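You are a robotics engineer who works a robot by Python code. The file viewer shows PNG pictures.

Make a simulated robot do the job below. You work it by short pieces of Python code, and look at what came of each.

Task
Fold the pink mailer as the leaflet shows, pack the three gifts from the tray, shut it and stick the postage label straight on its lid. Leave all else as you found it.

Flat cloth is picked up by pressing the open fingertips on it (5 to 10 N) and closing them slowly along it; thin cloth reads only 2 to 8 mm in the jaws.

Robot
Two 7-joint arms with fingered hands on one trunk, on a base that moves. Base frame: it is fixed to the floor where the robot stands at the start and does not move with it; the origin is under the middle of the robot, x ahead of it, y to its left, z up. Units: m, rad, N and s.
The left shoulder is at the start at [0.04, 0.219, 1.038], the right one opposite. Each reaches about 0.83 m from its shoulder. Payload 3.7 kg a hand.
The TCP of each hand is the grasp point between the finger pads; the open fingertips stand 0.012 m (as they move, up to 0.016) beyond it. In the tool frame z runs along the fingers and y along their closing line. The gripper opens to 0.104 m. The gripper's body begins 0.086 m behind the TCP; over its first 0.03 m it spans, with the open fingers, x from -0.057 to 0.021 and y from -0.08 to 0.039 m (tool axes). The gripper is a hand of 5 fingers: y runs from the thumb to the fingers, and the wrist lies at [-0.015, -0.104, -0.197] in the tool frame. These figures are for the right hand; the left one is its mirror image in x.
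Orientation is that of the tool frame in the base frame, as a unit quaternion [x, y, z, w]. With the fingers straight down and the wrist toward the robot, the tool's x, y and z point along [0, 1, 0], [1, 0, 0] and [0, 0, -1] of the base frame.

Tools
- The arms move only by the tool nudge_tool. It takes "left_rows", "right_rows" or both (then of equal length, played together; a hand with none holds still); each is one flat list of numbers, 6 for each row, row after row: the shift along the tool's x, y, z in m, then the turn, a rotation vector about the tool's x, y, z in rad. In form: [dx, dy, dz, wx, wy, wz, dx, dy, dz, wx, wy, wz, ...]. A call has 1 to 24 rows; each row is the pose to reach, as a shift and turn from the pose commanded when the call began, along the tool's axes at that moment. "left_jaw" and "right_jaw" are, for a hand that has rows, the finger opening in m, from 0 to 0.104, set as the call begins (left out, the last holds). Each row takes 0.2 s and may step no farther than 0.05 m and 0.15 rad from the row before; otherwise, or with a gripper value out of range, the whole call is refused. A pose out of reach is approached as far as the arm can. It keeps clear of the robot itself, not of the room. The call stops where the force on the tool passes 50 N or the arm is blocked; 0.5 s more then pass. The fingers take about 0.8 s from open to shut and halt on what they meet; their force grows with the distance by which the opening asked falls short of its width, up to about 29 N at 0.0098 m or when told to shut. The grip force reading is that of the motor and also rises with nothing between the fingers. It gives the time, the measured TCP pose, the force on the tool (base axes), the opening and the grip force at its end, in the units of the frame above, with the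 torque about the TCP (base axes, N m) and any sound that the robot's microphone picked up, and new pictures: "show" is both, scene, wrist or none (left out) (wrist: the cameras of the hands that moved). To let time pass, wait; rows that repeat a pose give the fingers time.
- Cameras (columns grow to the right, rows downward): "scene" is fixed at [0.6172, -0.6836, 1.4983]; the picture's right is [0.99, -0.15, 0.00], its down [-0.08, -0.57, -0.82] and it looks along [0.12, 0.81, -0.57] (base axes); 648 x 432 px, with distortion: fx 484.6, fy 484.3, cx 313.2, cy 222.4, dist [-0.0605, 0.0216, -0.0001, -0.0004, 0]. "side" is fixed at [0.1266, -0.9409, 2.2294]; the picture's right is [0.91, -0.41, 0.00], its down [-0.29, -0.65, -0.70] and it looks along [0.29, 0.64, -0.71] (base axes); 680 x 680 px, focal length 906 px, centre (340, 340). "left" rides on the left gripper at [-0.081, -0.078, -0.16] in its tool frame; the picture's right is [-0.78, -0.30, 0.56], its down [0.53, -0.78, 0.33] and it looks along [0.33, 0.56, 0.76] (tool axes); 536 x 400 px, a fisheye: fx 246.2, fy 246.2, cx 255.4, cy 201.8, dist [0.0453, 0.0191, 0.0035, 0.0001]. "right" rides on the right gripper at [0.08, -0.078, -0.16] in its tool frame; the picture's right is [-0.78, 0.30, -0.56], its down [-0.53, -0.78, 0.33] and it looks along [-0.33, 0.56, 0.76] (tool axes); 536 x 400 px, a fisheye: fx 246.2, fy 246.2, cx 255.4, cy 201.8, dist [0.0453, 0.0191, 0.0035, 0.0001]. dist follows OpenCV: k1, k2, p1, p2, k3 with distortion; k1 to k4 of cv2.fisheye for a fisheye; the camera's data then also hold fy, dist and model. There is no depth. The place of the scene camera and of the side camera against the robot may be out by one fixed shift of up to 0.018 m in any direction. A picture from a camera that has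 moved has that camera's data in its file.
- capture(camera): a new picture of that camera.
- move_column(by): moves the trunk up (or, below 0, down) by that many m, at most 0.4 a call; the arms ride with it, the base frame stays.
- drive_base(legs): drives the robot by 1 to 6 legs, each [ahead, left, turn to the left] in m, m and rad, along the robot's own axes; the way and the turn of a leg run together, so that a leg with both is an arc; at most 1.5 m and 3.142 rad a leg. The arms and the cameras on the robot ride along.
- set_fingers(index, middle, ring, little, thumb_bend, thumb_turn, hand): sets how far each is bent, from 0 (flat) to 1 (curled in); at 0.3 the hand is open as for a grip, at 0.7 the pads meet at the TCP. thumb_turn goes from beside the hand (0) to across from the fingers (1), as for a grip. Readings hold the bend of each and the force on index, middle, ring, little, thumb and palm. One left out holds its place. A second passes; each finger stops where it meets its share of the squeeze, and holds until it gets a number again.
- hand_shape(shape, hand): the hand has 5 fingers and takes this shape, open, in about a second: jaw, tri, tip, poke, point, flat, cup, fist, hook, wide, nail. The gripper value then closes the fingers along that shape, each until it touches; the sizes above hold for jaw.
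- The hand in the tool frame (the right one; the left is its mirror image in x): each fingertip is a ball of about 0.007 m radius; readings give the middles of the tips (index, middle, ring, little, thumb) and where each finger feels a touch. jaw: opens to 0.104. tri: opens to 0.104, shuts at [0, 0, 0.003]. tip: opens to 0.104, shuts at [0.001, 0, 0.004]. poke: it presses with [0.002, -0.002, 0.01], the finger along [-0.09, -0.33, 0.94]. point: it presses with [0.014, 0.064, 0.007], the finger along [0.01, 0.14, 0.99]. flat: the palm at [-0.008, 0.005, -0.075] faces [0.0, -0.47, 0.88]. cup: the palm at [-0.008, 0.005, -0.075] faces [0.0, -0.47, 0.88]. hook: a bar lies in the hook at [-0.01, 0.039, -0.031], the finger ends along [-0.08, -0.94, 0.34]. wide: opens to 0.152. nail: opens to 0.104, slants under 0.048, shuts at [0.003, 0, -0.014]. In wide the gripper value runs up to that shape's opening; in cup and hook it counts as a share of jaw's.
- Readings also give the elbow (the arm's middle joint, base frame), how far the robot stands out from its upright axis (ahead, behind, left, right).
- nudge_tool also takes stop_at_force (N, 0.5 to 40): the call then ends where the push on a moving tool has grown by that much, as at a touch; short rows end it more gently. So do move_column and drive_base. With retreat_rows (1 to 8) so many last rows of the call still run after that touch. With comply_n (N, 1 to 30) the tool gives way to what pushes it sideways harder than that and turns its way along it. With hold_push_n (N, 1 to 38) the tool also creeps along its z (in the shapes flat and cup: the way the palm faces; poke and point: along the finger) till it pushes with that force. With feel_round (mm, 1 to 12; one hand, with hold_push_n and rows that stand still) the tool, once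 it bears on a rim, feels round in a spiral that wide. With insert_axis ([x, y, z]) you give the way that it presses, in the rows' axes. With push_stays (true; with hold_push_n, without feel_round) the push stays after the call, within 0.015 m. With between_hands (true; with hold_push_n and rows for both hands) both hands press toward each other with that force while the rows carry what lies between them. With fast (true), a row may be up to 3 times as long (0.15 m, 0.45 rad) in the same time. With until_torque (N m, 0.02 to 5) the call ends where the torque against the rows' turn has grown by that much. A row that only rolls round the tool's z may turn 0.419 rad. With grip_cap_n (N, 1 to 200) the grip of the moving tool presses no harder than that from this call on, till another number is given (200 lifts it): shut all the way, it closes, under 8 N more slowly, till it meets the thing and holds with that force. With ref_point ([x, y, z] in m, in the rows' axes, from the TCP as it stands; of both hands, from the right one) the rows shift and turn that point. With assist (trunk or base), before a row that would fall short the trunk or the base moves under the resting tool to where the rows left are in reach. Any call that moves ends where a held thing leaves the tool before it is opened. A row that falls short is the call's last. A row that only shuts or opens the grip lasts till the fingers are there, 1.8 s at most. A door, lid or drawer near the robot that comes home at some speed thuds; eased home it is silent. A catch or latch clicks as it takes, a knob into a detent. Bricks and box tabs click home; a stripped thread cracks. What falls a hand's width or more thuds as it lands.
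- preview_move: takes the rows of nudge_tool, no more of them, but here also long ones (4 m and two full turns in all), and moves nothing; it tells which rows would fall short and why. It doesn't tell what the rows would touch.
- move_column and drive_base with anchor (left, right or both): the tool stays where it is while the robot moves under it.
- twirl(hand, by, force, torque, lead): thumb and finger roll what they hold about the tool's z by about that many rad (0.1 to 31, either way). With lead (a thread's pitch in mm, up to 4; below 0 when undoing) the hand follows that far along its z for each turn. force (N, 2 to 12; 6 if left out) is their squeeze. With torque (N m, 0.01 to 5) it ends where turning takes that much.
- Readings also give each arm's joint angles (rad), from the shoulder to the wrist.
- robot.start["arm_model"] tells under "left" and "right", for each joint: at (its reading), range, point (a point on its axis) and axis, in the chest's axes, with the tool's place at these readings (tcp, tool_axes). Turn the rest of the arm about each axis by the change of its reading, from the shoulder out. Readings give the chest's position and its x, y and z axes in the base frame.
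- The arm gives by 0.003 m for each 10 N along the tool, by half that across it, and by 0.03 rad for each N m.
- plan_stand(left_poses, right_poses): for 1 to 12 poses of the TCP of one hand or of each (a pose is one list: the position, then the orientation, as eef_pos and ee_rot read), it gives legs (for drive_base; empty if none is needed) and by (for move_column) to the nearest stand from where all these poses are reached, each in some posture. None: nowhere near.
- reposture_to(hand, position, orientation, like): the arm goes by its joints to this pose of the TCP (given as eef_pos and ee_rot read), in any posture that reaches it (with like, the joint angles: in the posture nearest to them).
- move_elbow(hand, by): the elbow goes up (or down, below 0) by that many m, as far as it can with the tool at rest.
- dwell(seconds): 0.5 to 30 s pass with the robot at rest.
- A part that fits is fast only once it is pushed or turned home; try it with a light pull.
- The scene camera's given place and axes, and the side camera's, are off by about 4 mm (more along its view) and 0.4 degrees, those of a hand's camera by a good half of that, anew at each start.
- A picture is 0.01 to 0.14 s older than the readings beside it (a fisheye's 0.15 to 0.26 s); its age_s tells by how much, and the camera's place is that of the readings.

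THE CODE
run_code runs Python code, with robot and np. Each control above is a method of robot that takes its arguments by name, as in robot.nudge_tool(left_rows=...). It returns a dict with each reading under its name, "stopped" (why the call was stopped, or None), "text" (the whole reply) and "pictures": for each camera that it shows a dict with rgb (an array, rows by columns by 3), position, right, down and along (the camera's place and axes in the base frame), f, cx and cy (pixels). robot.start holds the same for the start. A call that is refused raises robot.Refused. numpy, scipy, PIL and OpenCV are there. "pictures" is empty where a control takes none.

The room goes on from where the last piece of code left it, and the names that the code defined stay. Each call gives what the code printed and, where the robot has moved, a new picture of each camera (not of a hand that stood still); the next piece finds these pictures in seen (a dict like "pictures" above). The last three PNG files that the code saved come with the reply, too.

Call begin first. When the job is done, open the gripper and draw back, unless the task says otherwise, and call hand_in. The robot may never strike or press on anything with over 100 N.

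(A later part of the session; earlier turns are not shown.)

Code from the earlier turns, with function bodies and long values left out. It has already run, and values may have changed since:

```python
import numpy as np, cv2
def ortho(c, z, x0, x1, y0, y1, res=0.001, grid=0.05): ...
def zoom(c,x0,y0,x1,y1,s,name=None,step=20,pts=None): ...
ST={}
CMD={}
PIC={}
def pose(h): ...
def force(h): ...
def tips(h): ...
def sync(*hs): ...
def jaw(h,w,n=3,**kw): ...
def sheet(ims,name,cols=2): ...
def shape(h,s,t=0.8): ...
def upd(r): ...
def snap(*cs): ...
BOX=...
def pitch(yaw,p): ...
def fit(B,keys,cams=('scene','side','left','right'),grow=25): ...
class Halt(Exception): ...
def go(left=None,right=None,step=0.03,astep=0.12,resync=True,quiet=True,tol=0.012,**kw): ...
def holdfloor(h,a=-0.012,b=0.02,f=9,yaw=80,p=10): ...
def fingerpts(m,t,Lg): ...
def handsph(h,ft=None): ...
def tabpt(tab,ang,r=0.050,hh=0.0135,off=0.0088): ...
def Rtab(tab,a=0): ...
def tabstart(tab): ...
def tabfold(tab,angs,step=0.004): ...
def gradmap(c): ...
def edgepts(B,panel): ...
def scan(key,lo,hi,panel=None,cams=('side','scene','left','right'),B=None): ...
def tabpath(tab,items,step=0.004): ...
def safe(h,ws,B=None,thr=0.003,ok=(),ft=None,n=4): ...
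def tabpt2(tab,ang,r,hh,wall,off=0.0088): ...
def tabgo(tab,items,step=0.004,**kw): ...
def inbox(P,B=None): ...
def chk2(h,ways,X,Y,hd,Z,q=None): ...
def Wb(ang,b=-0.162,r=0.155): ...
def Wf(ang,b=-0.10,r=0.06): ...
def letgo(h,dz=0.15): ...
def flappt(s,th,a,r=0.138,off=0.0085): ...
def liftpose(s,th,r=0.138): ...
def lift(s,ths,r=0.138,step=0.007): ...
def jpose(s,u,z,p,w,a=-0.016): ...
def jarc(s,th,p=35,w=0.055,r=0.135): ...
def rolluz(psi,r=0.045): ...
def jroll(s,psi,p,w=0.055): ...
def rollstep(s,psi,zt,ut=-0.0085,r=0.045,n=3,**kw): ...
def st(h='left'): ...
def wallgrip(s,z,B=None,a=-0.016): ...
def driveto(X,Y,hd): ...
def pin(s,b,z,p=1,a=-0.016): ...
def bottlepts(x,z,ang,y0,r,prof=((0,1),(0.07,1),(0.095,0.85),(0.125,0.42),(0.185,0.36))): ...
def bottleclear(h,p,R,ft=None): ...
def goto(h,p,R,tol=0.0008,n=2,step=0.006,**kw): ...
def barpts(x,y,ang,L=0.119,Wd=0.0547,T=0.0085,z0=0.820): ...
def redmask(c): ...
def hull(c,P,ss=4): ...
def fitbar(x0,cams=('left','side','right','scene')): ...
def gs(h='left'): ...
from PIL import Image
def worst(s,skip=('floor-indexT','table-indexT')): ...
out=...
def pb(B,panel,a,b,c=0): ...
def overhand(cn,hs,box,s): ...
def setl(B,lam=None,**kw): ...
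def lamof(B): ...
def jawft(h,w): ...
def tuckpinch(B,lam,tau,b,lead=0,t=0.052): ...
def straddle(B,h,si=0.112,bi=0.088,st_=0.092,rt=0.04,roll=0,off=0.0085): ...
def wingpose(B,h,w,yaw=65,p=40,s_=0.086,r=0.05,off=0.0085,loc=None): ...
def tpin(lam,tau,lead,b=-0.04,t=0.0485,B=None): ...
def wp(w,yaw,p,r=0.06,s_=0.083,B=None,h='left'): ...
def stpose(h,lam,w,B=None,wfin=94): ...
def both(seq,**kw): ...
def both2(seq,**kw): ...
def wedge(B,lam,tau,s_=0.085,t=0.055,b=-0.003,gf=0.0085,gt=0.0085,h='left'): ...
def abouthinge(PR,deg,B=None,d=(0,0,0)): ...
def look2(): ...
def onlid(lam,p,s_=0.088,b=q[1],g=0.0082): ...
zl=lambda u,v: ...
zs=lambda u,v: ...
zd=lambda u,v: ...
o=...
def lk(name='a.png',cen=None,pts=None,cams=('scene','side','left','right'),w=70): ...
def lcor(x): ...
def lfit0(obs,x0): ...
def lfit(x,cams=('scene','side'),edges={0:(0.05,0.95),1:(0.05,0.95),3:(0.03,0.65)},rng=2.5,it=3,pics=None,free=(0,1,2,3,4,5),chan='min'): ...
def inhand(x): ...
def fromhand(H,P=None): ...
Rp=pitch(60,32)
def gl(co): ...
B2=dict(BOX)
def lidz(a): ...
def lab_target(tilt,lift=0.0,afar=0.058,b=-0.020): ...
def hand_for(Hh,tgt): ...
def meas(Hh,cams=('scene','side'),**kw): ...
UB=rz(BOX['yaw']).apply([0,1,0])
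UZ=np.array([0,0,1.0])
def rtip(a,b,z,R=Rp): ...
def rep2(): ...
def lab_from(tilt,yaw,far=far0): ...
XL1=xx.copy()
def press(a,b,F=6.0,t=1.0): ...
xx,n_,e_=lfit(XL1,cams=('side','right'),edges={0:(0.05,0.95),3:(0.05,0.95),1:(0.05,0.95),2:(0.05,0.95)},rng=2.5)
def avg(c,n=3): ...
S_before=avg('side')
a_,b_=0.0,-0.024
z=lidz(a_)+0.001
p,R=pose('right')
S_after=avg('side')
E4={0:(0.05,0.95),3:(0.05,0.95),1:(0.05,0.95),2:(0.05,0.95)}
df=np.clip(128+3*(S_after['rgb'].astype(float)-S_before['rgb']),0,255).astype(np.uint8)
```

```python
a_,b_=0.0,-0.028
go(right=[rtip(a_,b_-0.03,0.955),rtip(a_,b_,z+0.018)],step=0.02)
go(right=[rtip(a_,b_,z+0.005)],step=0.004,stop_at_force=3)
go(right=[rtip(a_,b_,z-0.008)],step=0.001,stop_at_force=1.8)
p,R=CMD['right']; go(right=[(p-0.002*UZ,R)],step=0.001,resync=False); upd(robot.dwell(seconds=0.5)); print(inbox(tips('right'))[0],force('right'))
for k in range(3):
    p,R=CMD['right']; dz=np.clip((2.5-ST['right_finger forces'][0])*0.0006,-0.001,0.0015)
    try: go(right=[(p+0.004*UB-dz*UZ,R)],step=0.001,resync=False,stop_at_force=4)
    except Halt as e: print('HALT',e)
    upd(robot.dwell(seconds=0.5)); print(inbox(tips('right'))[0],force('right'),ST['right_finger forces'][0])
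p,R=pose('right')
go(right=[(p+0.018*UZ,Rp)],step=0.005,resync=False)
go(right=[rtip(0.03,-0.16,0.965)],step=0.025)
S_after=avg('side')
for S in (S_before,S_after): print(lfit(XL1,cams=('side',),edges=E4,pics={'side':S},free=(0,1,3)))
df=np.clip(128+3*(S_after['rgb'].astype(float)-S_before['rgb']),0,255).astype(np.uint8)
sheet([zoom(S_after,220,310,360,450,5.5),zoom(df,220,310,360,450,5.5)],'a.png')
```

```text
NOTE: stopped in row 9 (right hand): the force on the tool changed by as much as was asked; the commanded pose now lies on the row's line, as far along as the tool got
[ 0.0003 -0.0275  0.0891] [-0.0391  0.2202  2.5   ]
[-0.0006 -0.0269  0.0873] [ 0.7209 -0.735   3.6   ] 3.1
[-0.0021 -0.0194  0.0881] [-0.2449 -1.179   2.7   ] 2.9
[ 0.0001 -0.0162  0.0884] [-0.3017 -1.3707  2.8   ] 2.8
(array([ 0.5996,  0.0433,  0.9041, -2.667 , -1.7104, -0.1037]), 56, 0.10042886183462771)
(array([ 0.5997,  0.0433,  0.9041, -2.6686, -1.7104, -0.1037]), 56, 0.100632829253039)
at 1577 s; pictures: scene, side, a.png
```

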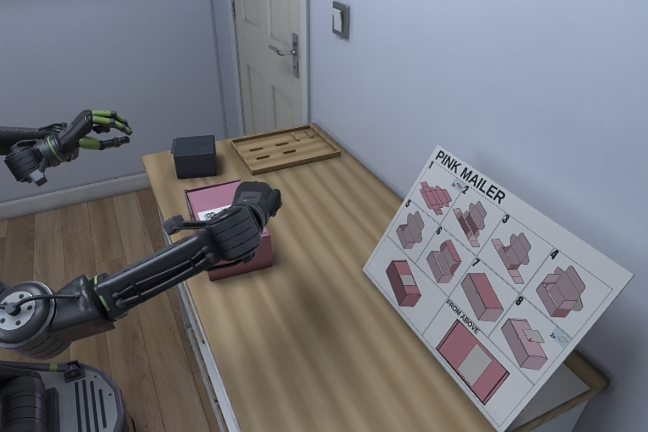

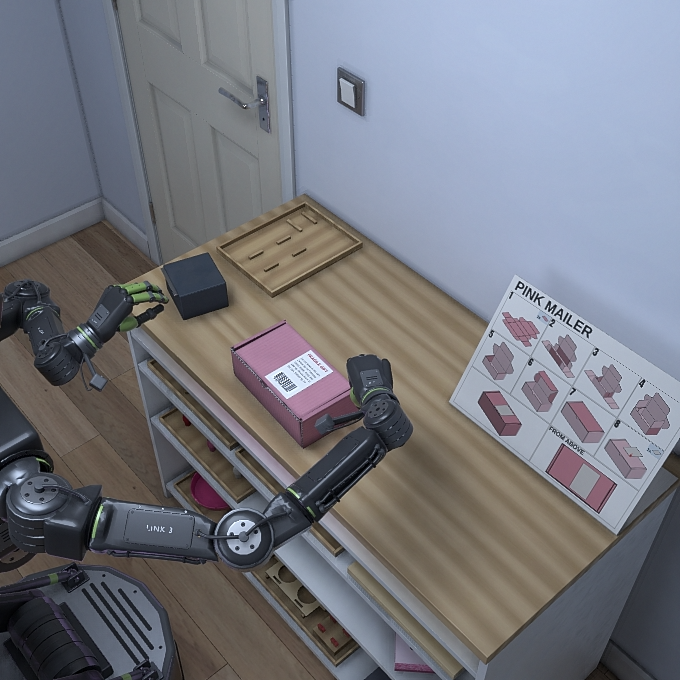

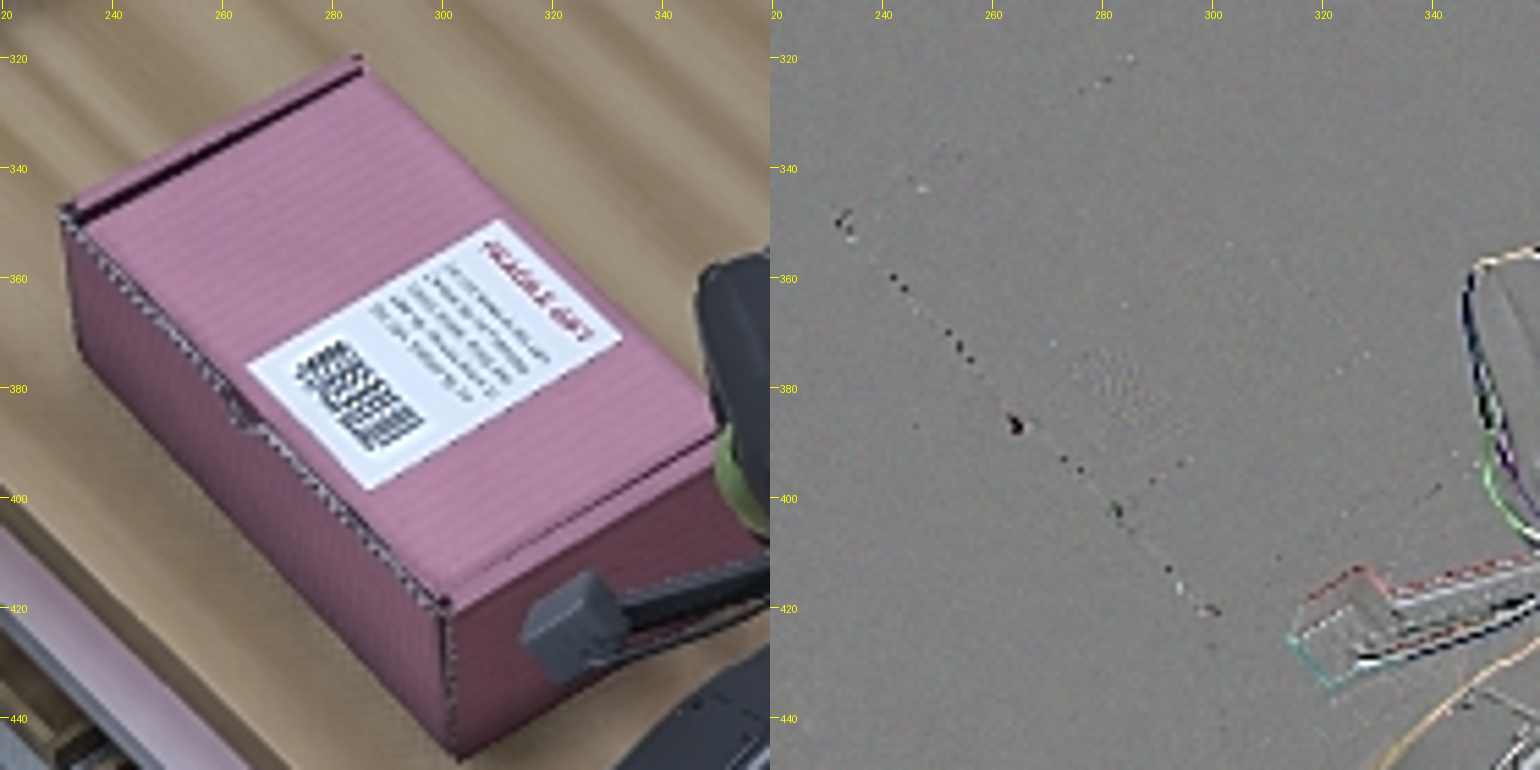

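```python
go(right=[rtip(0.0,-0.05,0.955)],step=0.025)
press(0.003,-0.021,10.5,t=2.0)
go(right=[rtip(0.0,-0.10,0.98),(np.array([0.45,-0.22,1.06]),pitch(35,40))],step=0.025)
S_after=avg('side')
for S in (S_before,S_after): print(lfit(XL1,cams=('side',),edges=E4,pics={'side':S},free=(0,1,3)))
snap(); 
sheet([zoom(S_after,220,310,370,455,5.2),zoom(PIC['scene'],165,160,300,290,5.7),zoom(PIC['right'],0,0,536,400,1.45,step=0),zoom(PIC['left'],0,0,536,400,1.45,step=0)],'a.png')
```

```text
NOTE: stopped in row 9 (right hand): the force on the tool changed by as much as was asked; the commanded pose now lies on the row's line, as far along as the tool got
press 0.003 -0.021 tip [ 0.0053 -0.0186  0.089 ] F [-2.4 -3.5  9.9] 9.4 []
(array([ 0.5996,  0.0433,  0.9041, -2.667 , -1.7104, -0.1037]), 56, 0.10042886183462771)
(array([ 0.5997,  0.0433,  0.9041, -2.66  , -1.7104, -0.1037]), 56, 0.1024497220236199)
at 1594 s; pictures: scene, right, side, a.png
```

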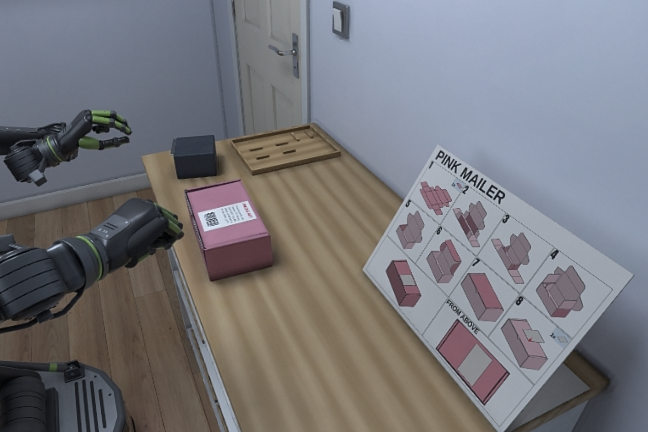

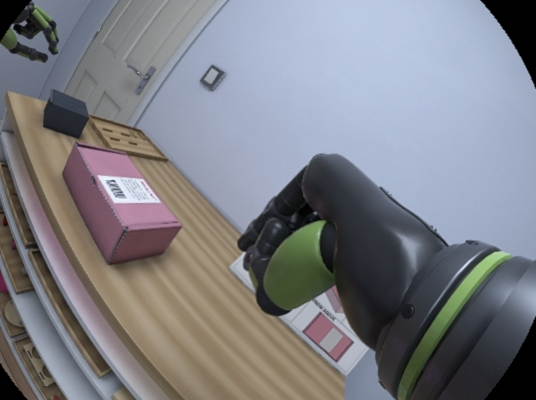

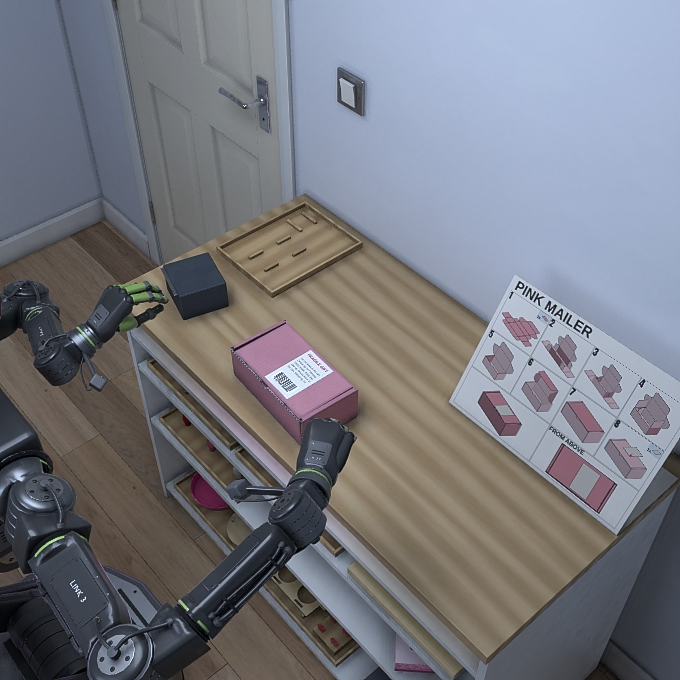

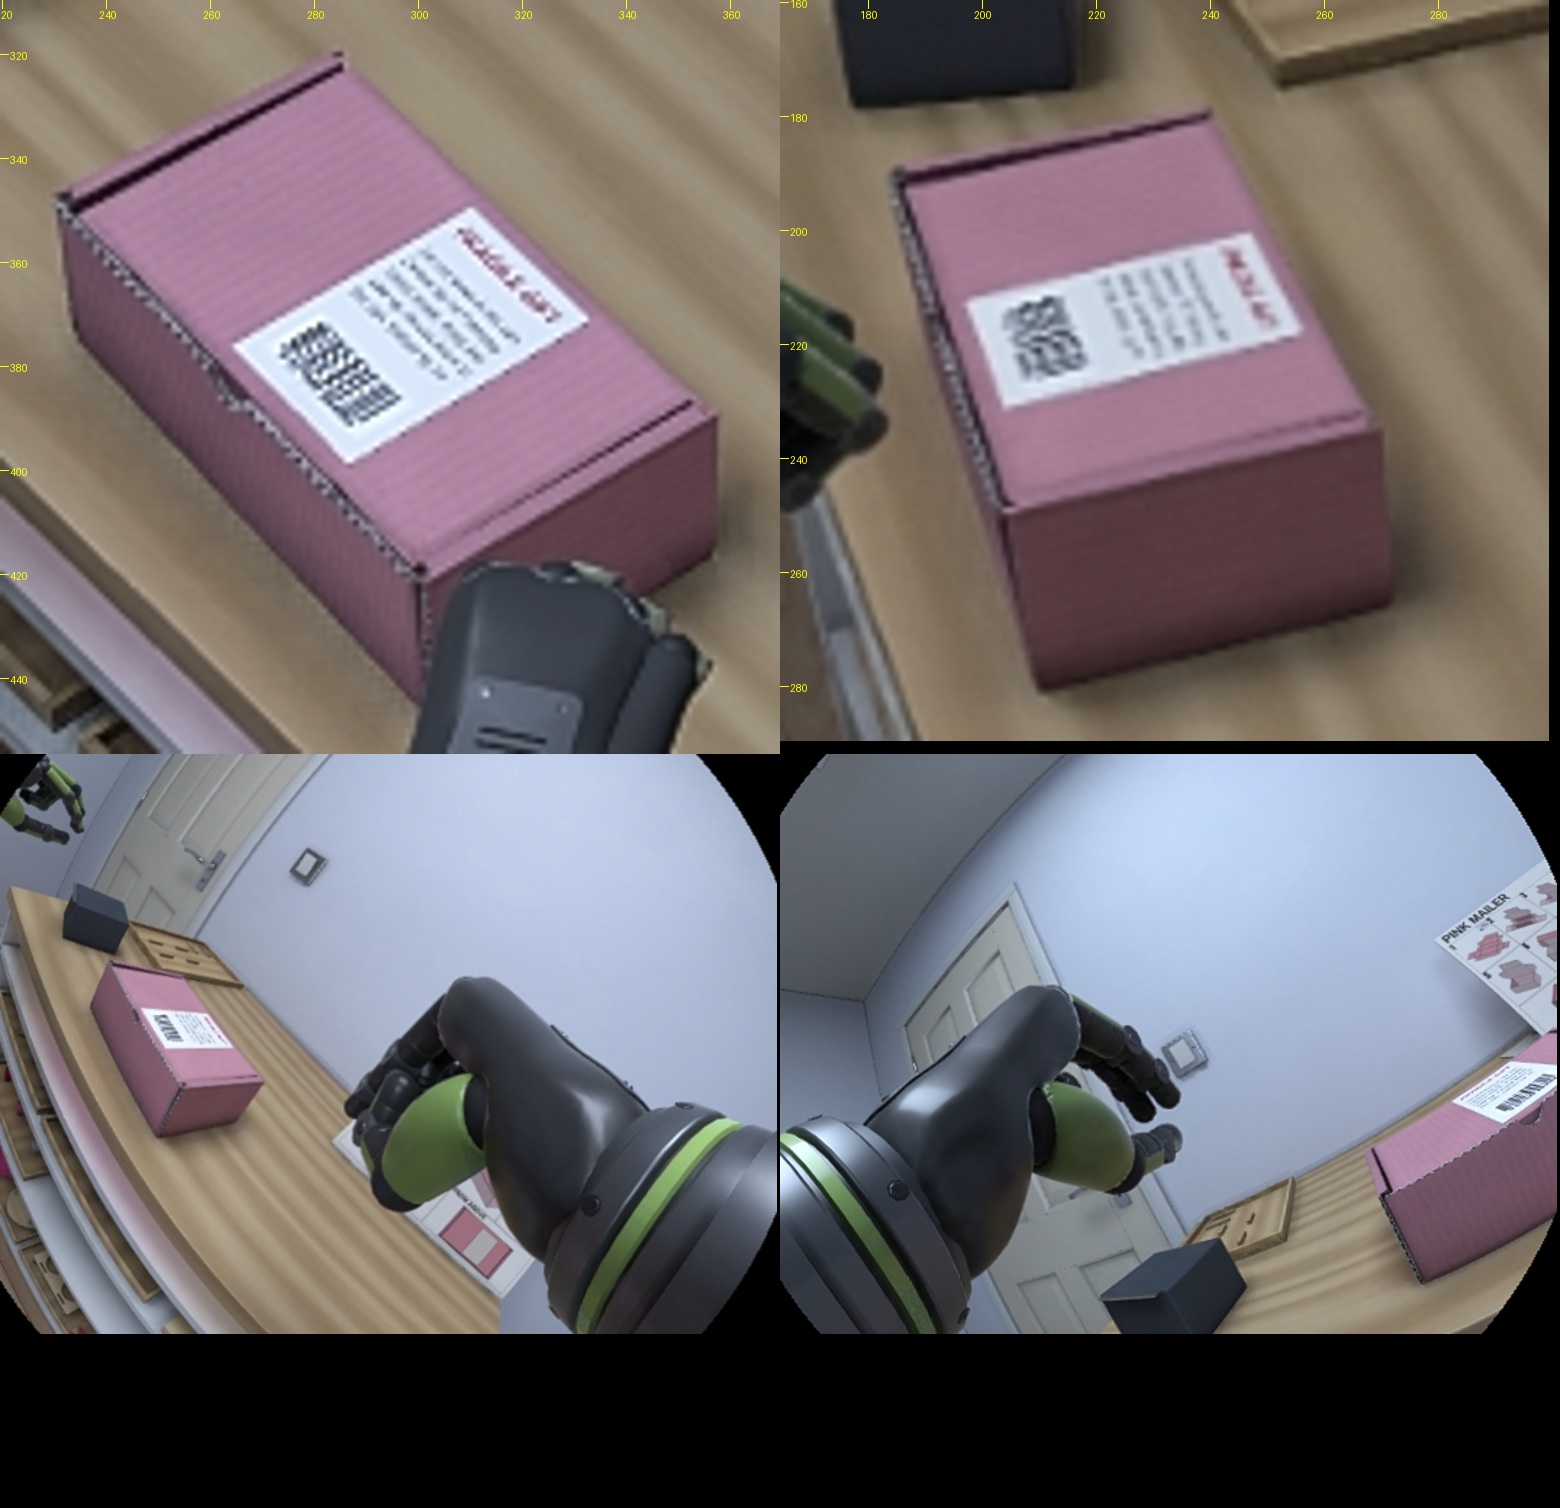

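```python
go(left=[(np.array([0.39,0.33,1.07]),pitch(0,60))],right=[(np.array([0.39,-0.25,1.08]),pitch(30,45))],step=0.025)
shape('left','jaw',0); shape('right','jaw',0)
jaw('left',0.104,grip_cap_n=200); jaw('right',0.104,grip_cap_n=200)
upd(robot.dwell(seconds=8))
print(pose('left')[0],pose('right')[0],ST['left_opening'],ST['right_opening'])
Sd=avg('side'); Sc=avg('scene')
print(lfit(XL1,cams=('side','scene'),edges=E4,pics={'side':Sd,'scene':Sc}))
B2=dict(BOX); fit(B2,['x','y','yaw'],('scene','side'))
s0=robot.start['pictures']; print(list(s0))
ims=[Image.fromarray(s0[c]['rgb']) for c in ('scene','side') if c in s0]
out=[]
for c,S in (('scene',Sc),('side',Sd)):
    if c in s0: out+= [Image.fromarray(s0[c]['rgb']),Image.fromarray(S['rgb'])]
sheet(out,'a.png')
o=[ortho(S,0.903,0.50,0.70,-0.09,0.22,res=0.0004,grid=0) for S in (Sd,Sc)]; sheet(o,'b.png')
```

```text
NOTE: left hand out of reach, approached as far as the arm can: row 1 (row 1: joint 4 at its end (1 is at the shoulder); short by 0.02 m and 0.035 rad)
Traceback (most recent call last):
  File "code282", line 1, in <module>
    go(left=[(np.array([0.39,0.33,1.07]),pitch(0,60))],right=[(np.array([0.39,-0.25,1.08]),pitch(30,45))],step=0.025)
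    ~~^^^^^^^^^^^^^^^^^^^^^^^^^^^^^^^^^^^^^^^^^^^^^^^^^^^^^^^^^^^^^^^^^^^^^^^^^^^^^^^^^^^^^^^^^^^^^^^^^^^^^^^^^^^^^^^
  File "code40", line 21, in go
    if np.linalg.norm(dp)>tol or da>0.12: sync(h); raise Halt('short %s %s %.2f'%(h,dp,da))
                                                   ^^^^^^^^^^^^^^^^^^^^^^^^^^^^^^^^^^^^^^^^
Halt: short left [ 0.0499 -0.0588 -0.0374] 0.18
at 1595 s; pictures: scene, right, side
```

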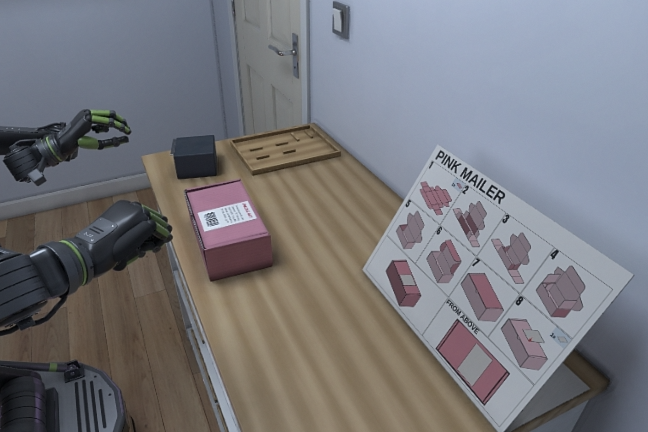

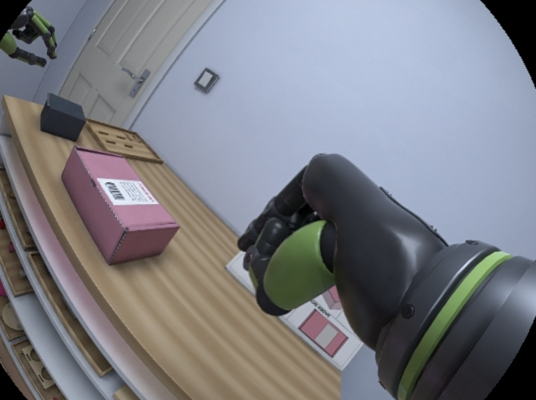

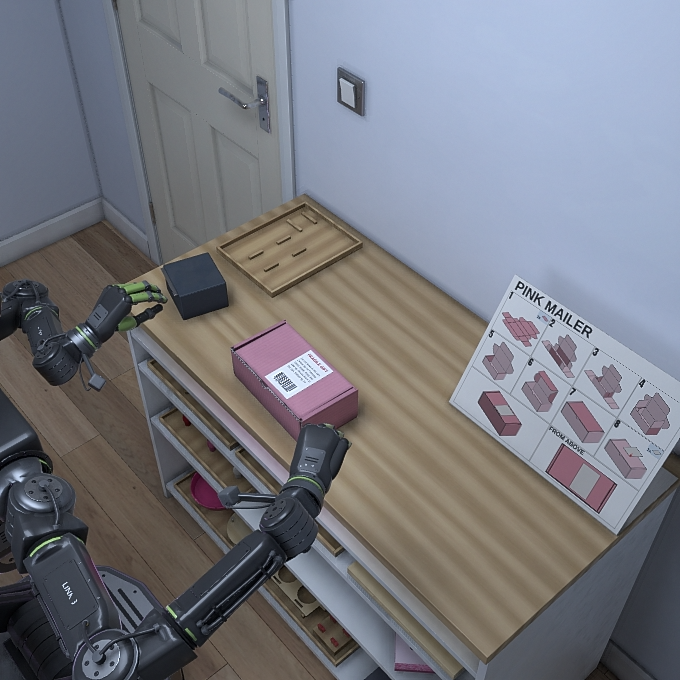

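```python
upd(robot.move_column(by=0.10)); sync('left','right')
shape('left','jaw',0); shape('right','jaw',0)
jaw('left',0.104,grip_cap_n=200); jaw('right',0.104,grip_cap_n=200)
upd(robot.dwell(seconds=8))
print(pose('left')[0],pose('right')[0],ST['left_opening'],ST['right_opening'],force('left'),force('right'))
Sd=avg('side'); Sc=avg('scene')
print(lfit(XL1,cams=('side',),edges=E4,pics={'side':Sd},free=(0,1,3)))
s0=robot.start['pictures']; print(list(s0))
out=[]
for c,S in (('scene',Sc),('side',Sd)):
    if c in s0: out+= [Image.fromarray(s0[c]['rgb']),Image.fromarray(S['rgb'])]
sheet(out,'a.png')
o=[ortho(S,0.903,0.50,0.70,-0.09,0.22,res=0.0004,grid=0) for S in (Sd,Sc)]; sheet(o,'b.png')
```

```text
[0.4407 0.2712 1.1335] [ 0.4339 -0.2254  1.1672] 0.098 0.1013 [ 0.0888 -0.7564  0.9   ] [-0.2379 -0.451  -0.5   ]
(array([ 0.5997,  0.0431,  0.9041, -2.7398, -1.7104, -0.1037]), 46, 0.44563806683971907)
['scene', 'right', 'left', 'side']
at 1610 s; pictures: scene, right, left, side, a.png, b.png
```

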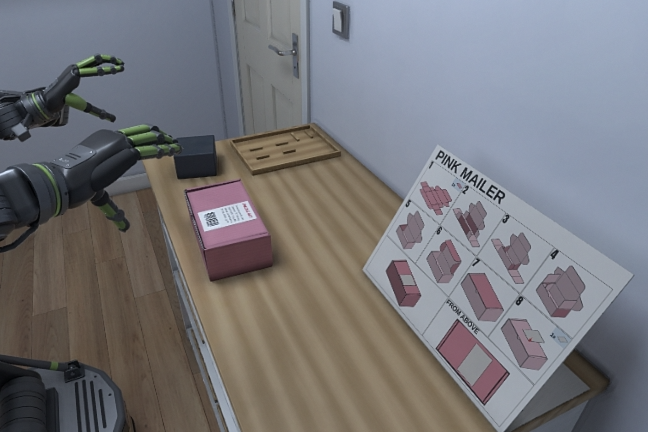

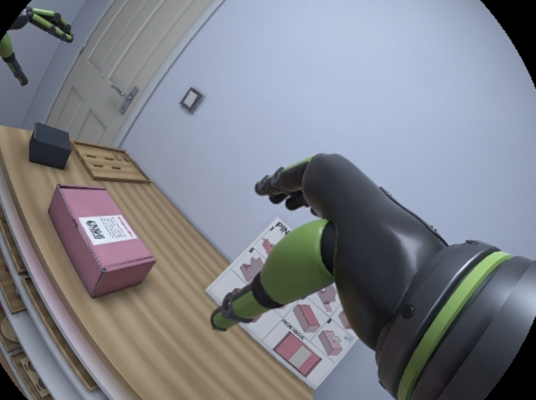

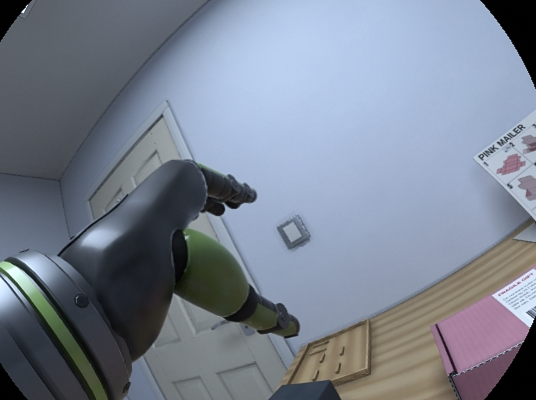

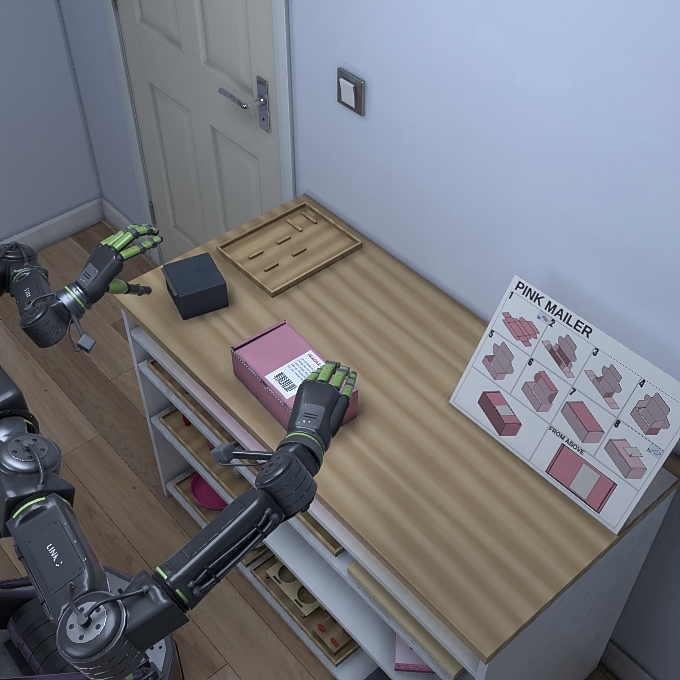

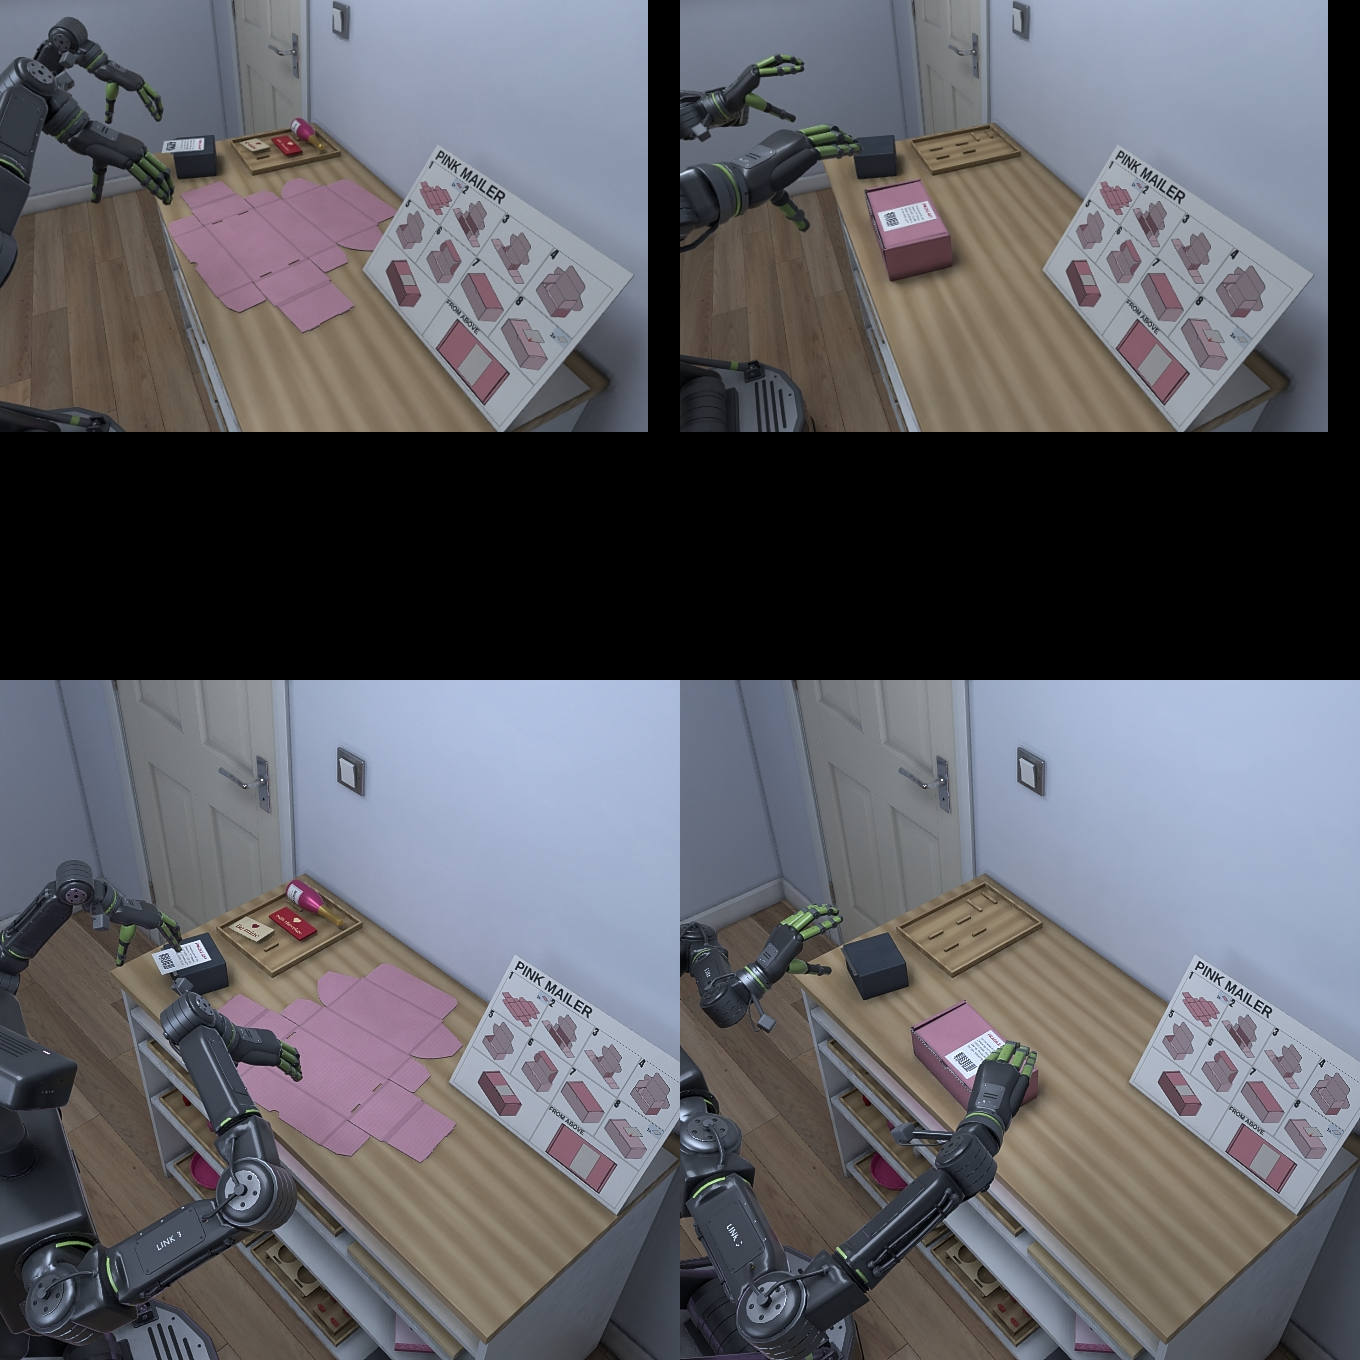

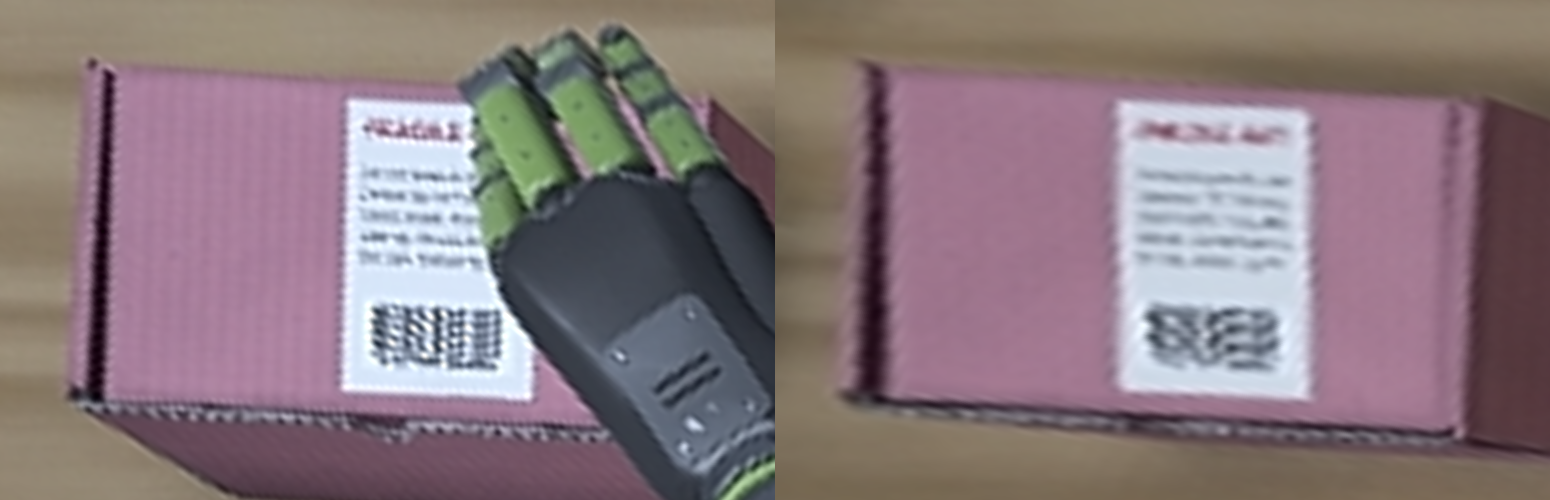

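Request:
hand_in()

```text
Handed in.
```

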